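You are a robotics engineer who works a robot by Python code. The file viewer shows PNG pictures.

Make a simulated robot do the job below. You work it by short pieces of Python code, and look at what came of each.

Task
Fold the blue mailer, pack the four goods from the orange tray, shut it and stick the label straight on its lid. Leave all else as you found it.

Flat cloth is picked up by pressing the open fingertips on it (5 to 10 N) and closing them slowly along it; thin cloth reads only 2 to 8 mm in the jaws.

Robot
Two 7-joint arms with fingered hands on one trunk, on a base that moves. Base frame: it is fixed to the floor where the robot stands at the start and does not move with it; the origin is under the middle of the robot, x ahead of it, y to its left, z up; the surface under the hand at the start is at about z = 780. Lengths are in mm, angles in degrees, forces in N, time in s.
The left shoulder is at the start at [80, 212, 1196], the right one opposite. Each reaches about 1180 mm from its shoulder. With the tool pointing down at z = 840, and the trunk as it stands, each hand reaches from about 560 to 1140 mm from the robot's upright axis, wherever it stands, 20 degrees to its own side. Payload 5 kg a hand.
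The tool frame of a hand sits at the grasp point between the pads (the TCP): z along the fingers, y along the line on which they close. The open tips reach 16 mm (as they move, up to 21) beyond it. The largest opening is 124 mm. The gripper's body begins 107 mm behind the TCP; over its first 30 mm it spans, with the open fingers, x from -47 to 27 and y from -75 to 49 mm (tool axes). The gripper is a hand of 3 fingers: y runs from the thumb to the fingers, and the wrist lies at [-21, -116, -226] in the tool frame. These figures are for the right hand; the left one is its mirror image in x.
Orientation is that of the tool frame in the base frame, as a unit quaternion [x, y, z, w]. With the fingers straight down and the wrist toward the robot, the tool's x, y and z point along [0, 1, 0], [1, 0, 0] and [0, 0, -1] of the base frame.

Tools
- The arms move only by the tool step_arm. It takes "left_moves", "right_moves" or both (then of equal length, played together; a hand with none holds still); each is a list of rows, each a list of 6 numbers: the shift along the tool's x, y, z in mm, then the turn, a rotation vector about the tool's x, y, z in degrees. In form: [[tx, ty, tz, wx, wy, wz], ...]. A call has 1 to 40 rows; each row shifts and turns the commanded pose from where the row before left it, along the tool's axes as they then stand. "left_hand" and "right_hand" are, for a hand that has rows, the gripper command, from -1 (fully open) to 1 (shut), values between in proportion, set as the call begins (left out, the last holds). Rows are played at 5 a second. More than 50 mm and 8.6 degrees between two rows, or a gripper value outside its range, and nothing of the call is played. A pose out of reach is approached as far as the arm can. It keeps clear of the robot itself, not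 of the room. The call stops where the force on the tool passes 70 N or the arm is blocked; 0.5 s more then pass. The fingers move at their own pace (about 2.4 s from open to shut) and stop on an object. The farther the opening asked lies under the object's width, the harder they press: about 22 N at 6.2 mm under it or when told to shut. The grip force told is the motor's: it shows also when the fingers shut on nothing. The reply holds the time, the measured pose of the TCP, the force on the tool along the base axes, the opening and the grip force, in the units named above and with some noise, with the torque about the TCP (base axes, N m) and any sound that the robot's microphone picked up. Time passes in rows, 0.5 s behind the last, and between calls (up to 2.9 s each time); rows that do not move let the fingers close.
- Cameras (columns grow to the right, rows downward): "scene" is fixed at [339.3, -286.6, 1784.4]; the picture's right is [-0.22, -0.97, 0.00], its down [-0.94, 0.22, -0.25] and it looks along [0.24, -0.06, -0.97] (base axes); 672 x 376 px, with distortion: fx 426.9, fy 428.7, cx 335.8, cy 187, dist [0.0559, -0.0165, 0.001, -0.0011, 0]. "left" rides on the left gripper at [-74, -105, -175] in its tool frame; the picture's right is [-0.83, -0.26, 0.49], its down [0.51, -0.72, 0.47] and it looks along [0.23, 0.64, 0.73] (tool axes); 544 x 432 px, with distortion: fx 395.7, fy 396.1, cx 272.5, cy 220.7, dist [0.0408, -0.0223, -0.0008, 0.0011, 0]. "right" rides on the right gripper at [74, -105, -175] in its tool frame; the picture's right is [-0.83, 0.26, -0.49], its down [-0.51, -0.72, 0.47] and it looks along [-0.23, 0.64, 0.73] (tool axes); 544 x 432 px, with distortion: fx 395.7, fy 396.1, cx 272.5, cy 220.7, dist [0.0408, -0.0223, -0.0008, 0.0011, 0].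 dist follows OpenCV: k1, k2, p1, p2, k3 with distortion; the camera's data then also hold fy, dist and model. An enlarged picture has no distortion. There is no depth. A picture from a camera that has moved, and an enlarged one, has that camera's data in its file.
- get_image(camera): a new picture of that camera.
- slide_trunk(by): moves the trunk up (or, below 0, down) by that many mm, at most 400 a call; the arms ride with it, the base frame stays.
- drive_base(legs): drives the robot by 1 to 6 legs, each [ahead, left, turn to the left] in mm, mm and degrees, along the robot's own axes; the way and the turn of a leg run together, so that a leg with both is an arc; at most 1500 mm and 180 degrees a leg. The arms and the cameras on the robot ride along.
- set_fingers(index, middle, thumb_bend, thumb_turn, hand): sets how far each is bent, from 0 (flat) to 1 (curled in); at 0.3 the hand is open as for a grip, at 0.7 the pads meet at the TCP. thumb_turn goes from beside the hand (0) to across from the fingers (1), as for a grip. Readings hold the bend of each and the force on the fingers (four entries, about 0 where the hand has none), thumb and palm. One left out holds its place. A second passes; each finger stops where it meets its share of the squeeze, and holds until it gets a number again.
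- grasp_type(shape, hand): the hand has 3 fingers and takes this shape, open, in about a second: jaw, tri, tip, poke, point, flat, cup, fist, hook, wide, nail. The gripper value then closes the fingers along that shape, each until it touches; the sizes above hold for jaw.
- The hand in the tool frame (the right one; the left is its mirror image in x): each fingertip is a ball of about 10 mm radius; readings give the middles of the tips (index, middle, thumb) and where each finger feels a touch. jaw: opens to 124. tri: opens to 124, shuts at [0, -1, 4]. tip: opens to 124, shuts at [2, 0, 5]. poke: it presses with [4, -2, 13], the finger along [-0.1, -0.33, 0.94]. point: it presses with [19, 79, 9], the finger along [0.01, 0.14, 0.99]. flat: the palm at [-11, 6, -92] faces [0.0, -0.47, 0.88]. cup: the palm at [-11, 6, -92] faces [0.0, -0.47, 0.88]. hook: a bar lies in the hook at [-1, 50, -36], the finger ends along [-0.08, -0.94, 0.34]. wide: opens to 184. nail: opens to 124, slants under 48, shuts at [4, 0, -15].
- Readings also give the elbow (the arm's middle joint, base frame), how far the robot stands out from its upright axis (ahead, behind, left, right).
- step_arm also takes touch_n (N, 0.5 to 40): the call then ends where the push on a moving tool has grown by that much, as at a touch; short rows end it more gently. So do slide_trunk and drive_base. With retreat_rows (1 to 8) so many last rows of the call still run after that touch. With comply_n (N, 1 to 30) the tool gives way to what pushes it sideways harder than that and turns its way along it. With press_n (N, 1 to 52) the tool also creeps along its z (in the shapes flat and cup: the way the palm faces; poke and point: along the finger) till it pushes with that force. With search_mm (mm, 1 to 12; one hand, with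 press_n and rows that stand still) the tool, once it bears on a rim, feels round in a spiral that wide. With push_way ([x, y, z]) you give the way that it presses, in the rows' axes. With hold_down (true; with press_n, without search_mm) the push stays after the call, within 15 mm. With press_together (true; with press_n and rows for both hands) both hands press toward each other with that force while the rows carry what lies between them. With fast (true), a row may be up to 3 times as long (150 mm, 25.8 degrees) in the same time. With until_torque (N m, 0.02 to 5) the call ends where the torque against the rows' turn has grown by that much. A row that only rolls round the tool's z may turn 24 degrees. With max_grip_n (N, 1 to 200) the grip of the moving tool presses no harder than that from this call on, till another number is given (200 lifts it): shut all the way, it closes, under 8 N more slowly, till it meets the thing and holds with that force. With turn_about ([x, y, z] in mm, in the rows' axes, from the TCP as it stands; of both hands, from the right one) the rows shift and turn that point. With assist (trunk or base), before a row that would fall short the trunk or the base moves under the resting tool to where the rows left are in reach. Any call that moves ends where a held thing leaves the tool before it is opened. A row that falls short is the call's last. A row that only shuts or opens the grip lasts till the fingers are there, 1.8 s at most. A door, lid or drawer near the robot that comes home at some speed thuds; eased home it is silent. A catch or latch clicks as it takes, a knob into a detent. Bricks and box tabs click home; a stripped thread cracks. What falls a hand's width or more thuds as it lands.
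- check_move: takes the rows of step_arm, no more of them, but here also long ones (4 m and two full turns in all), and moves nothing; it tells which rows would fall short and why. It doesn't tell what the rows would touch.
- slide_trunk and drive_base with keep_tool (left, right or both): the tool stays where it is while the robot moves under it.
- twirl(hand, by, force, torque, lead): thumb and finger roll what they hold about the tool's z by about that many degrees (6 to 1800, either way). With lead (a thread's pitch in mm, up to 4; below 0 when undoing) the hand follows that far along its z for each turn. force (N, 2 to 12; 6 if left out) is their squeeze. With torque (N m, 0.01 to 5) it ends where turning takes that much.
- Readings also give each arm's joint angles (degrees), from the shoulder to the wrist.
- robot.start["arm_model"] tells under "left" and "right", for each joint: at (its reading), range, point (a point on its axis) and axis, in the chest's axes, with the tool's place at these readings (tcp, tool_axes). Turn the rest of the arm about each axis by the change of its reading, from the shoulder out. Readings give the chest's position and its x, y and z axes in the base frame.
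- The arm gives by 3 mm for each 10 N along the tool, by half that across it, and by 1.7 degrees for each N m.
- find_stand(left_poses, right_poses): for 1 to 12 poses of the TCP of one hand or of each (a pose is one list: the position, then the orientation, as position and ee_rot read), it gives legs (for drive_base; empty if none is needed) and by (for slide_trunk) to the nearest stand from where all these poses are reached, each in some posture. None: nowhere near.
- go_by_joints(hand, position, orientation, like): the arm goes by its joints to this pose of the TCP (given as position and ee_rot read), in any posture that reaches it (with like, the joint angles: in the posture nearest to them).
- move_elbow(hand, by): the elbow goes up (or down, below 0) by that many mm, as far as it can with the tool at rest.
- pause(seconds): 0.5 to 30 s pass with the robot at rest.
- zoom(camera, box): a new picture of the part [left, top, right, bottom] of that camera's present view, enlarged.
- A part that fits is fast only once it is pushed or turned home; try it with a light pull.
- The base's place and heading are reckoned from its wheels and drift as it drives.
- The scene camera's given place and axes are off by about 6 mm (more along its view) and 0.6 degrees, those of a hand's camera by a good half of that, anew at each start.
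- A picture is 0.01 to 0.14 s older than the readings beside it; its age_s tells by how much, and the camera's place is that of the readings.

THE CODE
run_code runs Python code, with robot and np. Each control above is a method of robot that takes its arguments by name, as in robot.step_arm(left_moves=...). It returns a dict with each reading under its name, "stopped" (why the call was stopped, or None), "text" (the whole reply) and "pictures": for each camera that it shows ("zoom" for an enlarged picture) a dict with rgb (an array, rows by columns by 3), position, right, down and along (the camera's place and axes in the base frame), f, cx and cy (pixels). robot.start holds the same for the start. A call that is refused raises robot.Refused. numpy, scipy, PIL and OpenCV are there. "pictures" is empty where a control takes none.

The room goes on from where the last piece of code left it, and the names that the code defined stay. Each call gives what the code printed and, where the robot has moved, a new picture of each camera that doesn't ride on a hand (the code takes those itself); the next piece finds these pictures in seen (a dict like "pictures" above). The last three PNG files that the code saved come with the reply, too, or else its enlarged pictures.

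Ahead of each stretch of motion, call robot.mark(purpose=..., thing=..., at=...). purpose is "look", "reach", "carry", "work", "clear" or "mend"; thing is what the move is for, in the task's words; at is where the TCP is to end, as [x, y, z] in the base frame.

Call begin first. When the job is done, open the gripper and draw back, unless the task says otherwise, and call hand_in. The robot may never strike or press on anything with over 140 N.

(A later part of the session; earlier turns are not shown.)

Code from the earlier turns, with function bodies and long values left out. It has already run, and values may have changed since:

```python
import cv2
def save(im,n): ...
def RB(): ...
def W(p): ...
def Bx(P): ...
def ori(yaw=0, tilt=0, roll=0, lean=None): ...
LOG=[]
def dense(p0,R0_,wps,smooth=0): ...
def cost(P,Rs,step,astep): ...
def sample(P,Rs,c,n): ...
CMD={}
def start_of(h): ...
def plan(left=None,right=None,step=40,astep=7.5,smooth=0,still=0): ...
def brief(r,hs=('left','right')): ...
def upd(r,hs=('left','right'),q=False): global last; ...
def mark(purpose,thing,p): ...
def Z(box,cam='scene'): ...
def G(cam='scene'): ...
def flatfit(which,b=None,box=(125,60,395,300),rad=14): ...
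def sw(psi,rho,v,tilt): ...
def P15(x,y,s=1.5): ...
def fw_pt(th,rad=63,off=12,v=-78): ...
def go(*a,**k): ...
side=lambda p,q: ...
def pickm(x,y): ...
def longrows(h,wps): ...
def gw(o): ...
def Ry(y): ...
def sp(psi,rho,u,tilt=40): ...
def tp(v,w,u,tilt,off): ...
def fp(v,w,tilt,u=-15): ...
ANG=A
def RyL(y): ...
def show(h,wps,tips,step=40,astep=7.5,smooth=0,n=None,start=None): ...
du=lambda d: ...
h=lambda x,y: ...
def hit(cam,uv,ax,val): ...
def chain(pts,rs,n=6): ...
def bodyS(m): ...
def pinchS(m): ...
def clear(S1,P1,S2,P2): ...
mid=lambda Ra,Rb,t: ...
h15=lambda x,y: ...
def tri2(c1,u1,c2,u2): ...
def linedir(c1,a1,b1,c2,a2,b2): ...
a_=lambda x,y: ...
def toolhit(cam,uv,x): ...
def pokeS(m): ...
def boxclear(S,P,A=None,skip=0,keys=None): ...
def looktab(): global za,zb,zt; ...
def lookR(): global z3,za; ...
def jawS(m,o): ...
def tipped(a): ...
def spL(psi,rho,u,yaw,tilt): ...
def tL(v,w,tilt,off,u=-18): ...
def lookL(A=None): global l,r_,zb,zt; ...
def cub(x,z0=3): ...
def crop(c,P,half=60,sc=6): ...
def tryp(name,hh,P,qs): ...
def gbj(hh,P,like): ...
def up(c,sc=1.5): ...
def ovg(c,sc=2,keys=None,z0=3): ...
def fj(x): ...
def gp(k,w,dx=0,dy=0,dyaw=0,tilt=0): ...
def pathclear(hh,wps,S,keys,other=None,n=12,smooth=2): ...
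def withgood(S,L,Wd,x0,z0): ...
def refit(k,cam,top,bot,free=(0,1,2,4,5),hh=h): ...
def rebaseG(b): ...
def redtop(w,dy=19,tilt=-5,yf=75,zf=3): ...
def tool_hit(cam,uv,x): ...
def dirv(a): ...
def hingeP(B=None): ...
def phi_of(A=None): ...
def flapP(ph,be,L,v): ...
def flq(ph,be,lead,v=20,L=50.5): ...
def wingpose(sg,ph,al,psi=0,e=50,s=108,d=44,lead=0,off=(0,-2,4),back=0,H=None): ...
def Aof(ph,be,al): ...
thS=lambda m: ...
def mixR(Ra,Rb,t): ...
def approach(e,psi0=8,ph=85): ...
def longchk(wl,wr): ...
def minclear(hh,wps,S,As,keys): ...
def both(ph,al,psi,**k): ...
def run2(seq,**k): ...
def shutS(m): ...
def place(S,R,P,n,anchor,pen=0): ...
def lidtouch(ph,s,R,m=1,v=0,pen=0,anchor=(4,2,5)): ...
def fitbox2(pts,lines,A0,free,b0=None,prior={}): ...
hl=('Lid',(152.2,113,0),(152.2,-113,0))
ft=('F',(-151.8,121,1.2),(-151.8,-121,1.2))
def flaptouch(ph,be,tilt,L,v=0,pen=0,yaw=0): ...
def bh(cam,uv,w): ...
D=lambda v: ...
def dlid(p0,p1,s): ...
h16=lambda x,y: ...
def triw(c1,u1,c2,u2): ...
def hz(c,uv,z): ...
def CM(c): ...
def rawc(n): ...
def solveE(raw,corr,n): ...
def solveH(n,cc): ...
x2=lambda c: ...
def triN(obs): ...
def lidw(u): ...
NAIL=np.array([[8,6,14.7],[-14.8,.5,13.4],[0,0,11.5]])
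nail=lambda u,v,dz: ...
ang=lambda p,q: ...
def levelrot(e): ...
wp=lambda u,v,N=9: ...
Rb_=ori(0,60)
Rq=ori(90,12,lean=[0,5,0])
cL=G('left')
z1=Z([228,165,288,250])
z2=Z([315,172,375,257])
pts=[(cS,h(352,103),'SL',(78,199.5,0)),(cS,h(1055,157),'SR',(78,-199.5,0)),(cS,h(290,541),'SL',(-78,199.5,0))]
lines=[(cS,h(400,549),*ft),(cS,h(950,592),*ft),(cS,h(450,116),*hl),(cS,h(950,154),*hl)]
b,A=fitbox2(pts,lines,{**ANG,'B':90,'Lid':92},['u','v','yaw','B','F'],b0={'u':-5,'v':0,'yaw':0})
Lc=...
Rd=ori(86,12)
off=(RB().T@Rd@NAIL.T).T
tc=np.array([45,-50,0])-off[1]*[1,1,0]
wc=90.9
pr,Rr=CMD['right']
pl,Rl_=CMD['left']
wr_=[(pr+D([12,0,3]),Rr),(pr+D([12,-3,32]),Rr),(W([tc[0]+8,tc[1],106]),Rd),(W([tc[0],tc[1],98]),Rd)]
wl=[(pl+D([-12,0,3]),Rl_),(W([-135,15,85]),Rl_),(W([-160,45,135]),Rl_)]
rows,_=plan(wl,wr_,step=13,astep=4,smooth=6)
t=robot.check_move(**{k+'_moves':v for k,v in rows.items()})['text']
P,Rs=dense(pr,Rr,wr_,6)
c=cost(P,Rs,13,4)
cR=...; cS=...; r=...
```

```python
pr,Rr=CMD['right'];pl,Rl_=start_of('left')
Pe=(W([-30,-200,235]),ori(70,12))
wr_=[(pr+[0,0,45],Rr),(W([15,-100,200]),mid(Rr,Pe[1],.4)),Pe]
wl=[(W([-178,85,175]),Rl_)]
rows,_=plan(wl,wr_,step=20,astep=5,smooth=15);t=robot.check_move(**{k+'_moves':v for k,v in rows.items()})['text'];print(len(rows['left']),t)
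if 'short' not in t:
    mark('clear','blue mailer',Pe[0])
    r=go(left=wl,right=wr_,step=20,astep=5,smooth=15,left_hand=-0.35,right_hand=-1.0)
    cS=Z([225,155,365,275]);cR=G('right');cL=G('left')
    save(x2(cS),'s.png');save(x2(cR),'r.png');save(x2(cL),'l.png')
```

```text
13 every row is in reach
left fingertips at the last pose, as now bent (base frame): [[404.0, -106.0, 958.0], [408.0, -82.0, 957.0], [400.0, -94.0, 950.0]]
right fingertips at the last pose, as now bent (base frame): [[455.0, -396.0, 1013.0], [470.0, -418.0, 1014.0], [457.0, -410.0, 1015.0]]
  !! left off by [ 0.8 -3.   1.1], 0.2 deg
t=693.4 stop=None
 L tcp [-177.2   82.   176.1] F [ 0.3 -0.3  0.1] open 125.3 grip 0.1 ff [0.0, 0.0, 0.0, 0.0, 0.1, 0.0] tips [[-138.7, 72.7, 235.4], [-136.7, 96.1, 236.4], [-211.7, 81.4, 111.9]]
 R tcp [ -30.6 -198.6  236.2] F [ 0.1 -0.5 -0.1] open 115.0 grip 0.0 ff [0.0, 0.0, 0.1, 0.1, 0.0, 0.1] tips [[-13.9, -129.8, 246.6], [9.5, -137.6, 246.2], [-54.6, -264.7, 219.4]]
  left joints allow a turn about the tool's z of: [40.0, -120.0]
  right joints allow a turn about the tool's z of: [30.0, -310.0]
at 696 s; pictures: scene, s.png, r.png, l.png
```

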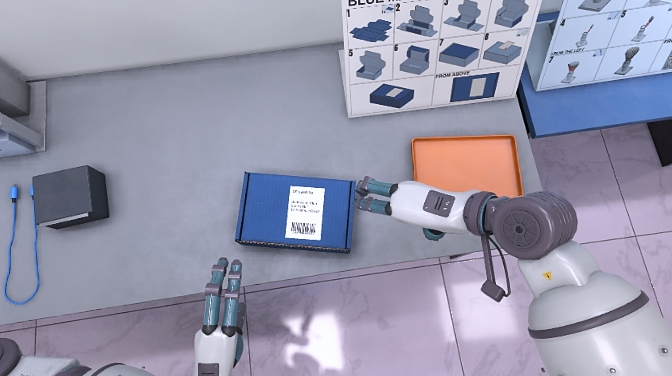

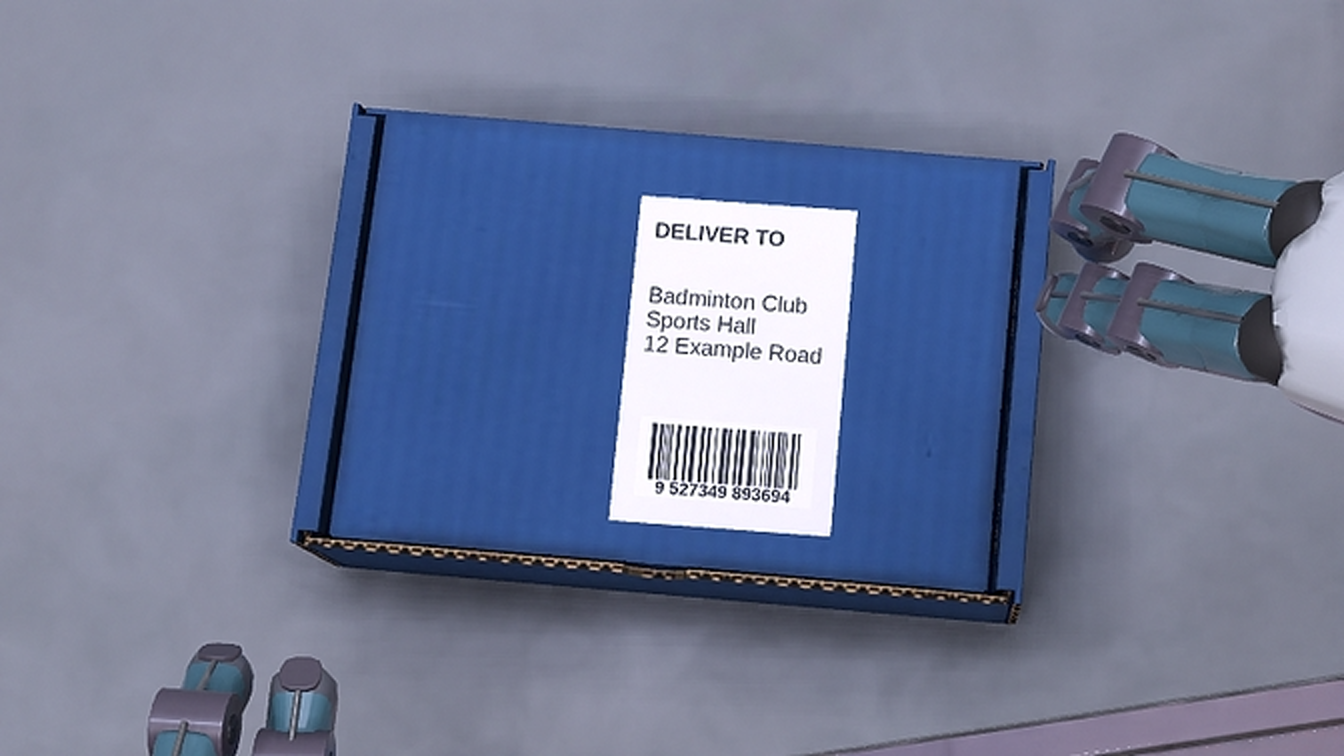

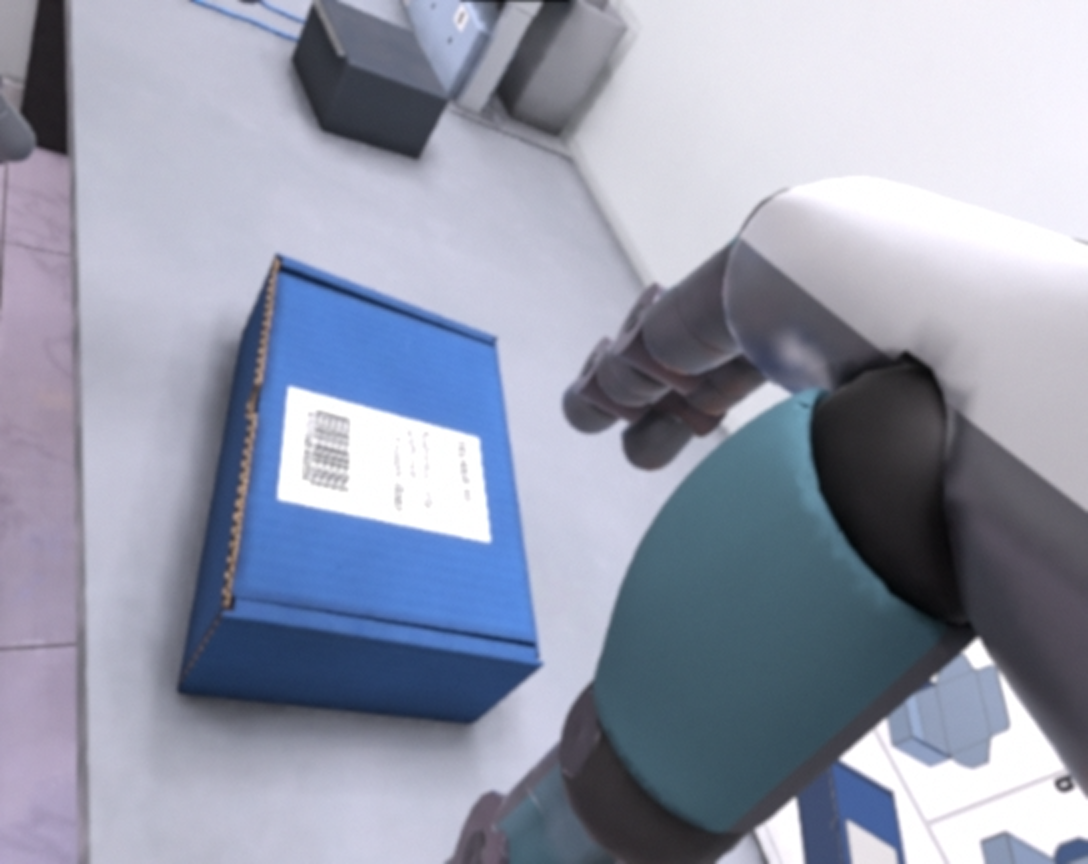

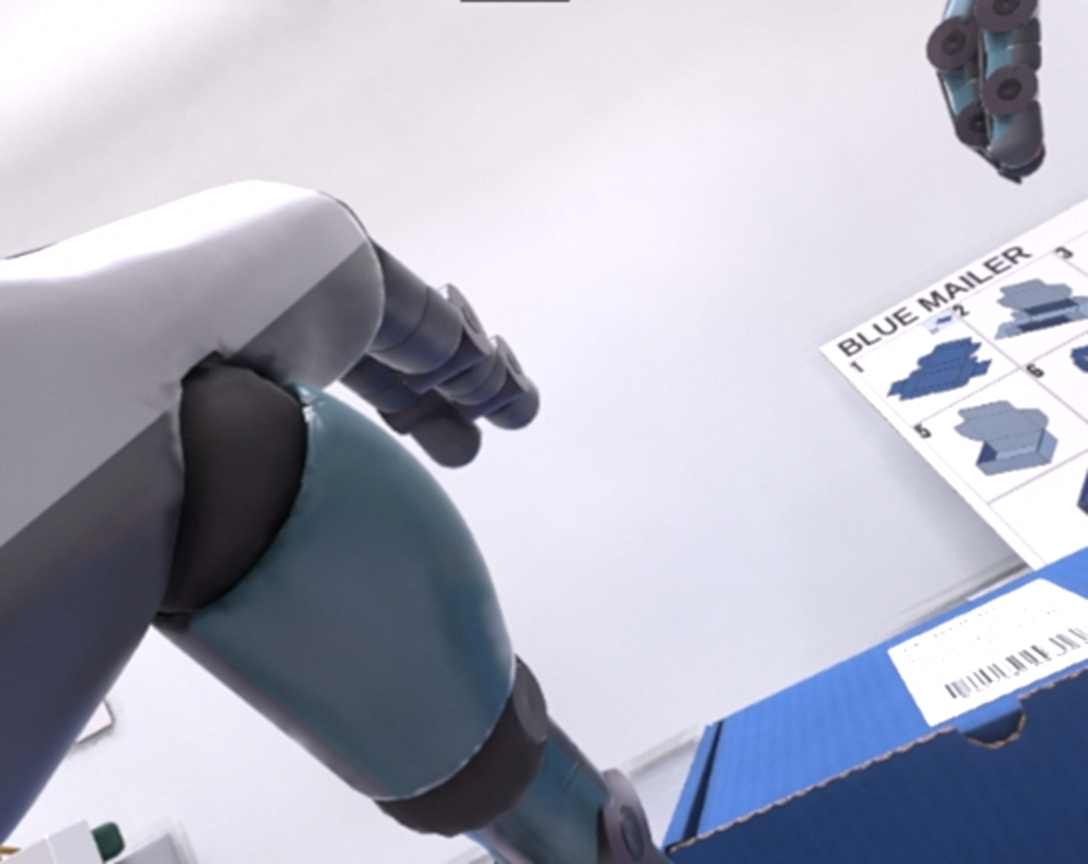

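```python
a=Z([225,155,365,275]);zr0=Z([80,115,290,370],'right')
rp=robot.pause(seconds=15);upd(rp,q=True);print([l for l in rp['text'].split('\n') if 'sound' in l or 'heard' in l])
b2=Z([225,155,365,275]);zr=Z([80,115,290,370],'right');zl=Z([400,280,544,394],'left')
g=lambda c:cv2.GaussianBlur(cv2.cvtColor(c['rgb'],cv2.COLOR_RGB2GRAY).astype(np.float32),(0,0),1)
for nm,sl in(('label',np.s_[85:280,290:440]),('lid back left',np.s_[40:110,160:230]),('front',np.s_[255:310,140:290])): print(nm,np.round(cv2.phaseCorrelate(g(a)[sl].copy(),g(b2)[sl].copy())[0],2))
s0=robot.start['pictures']['scene']['rgb'];s1=robot.get_image(camera='scene')['pictures']['scene']['rgb']
save(cv2.resize(np.vstack([s0,s1]),None,fx=1.5,fy=1.5,interpolation=cv2.INTER_CUBIC),'s.png');save(x2(zr),'r.png');save(x2(zl),'l.png')
print(sorted({(r_['clock'],str(r_[k])) for r_ in LOG if r_['clock']>555 for k in r_ if 'sound' in k or 'hear' in k or 'mic' in k}))
```

```text
[]
label [-0. -0.]
lid back left [-0.02 -0.01]
front [ 0.02 -0.02]
[]
at 718 s; pictures: scene, s.png, r.png, l.png
```

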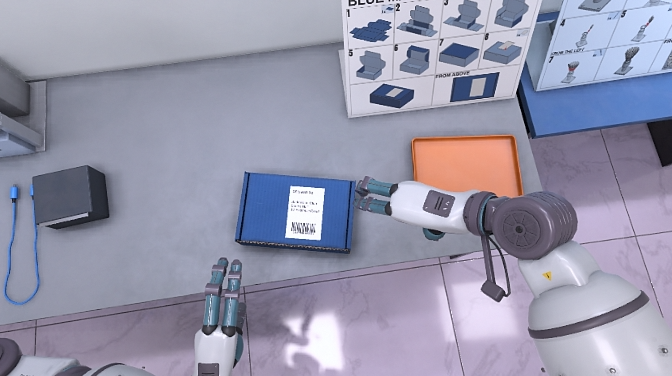

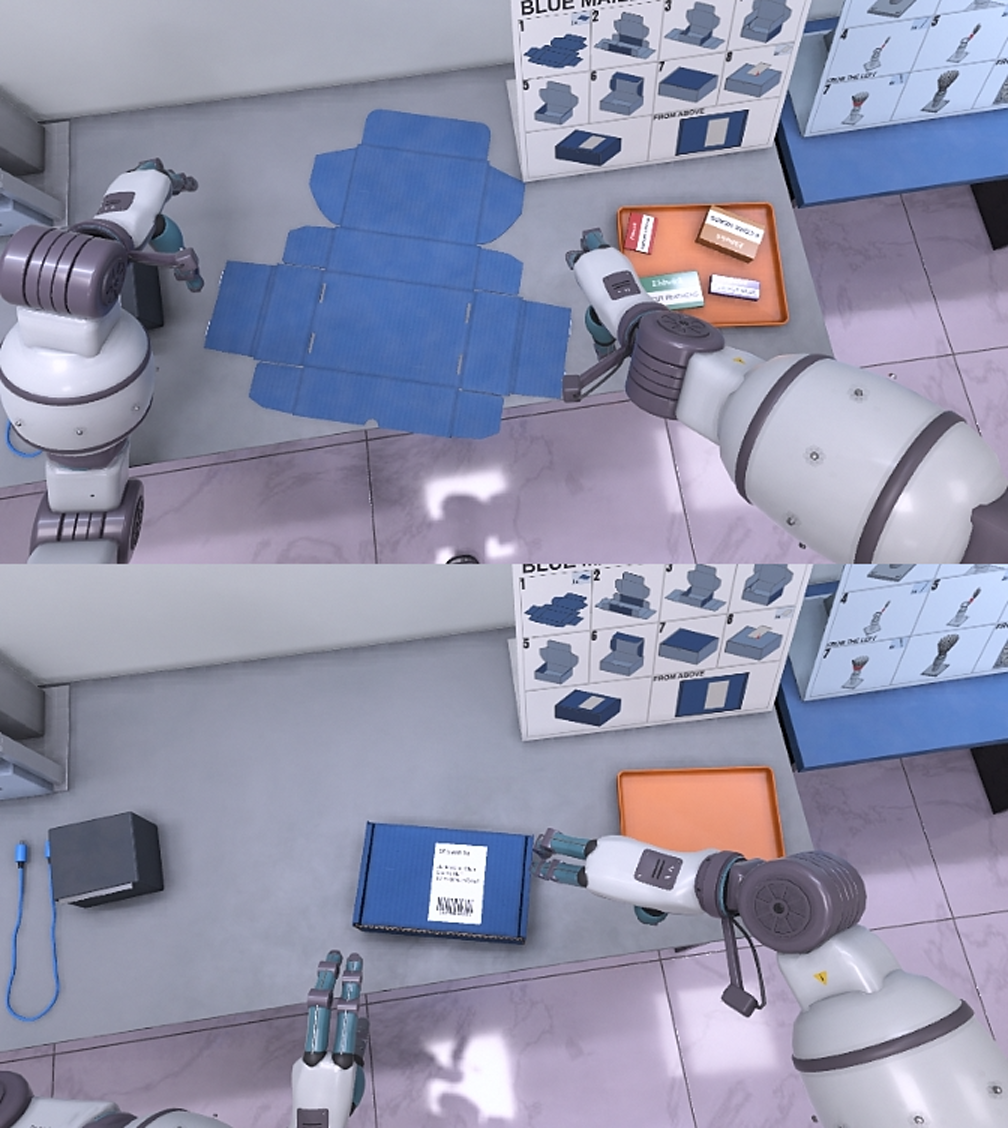

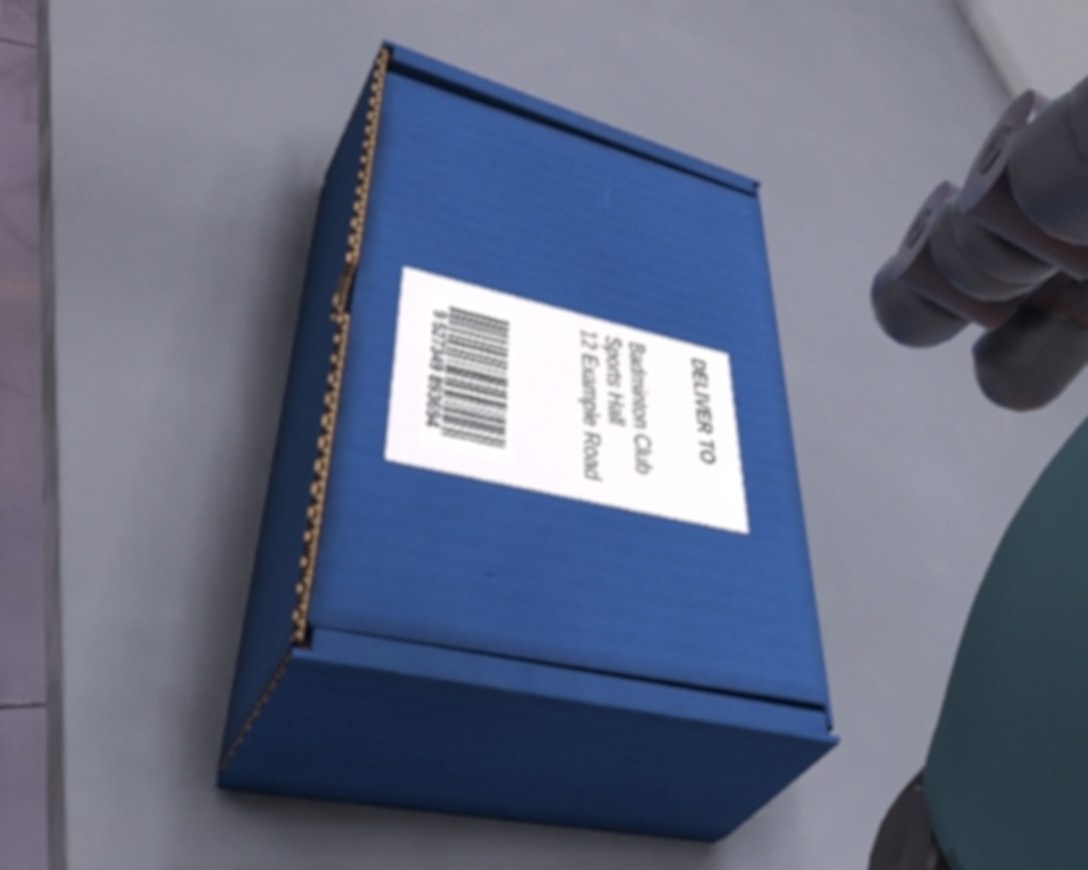

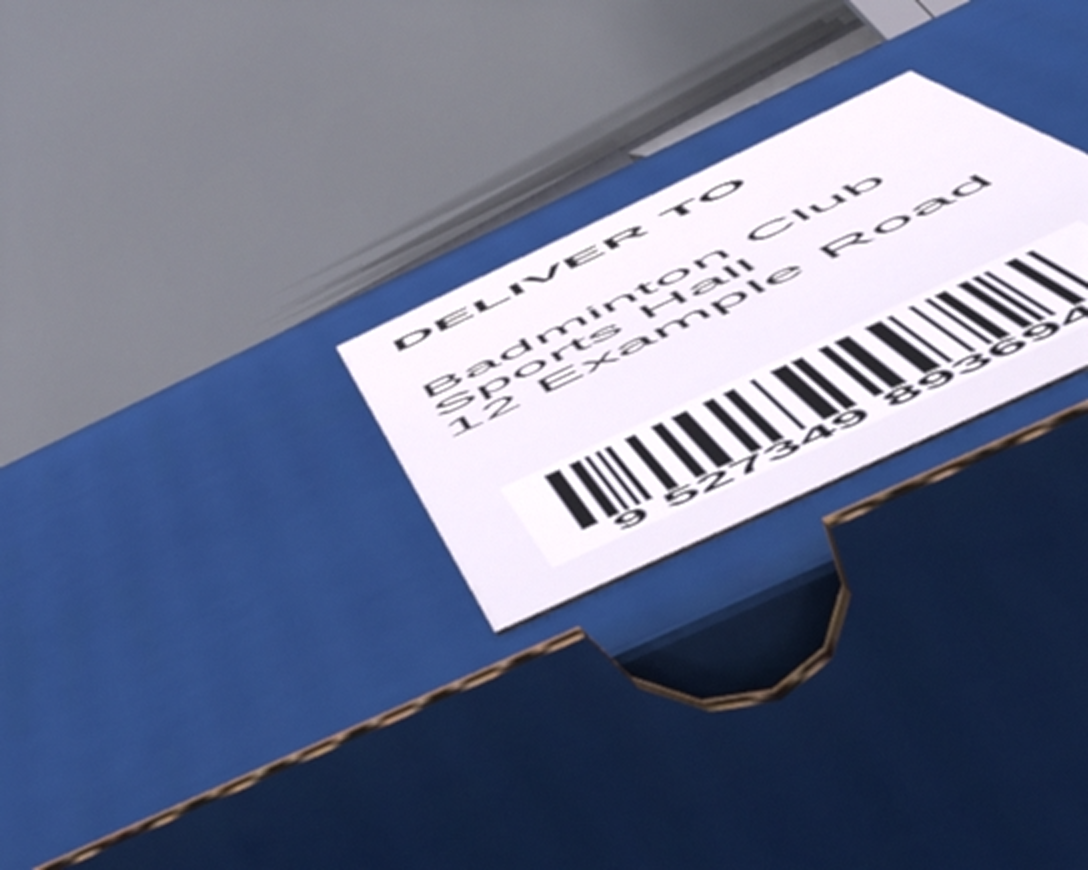

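Request:
hand_in()

```text
Handed in.
```

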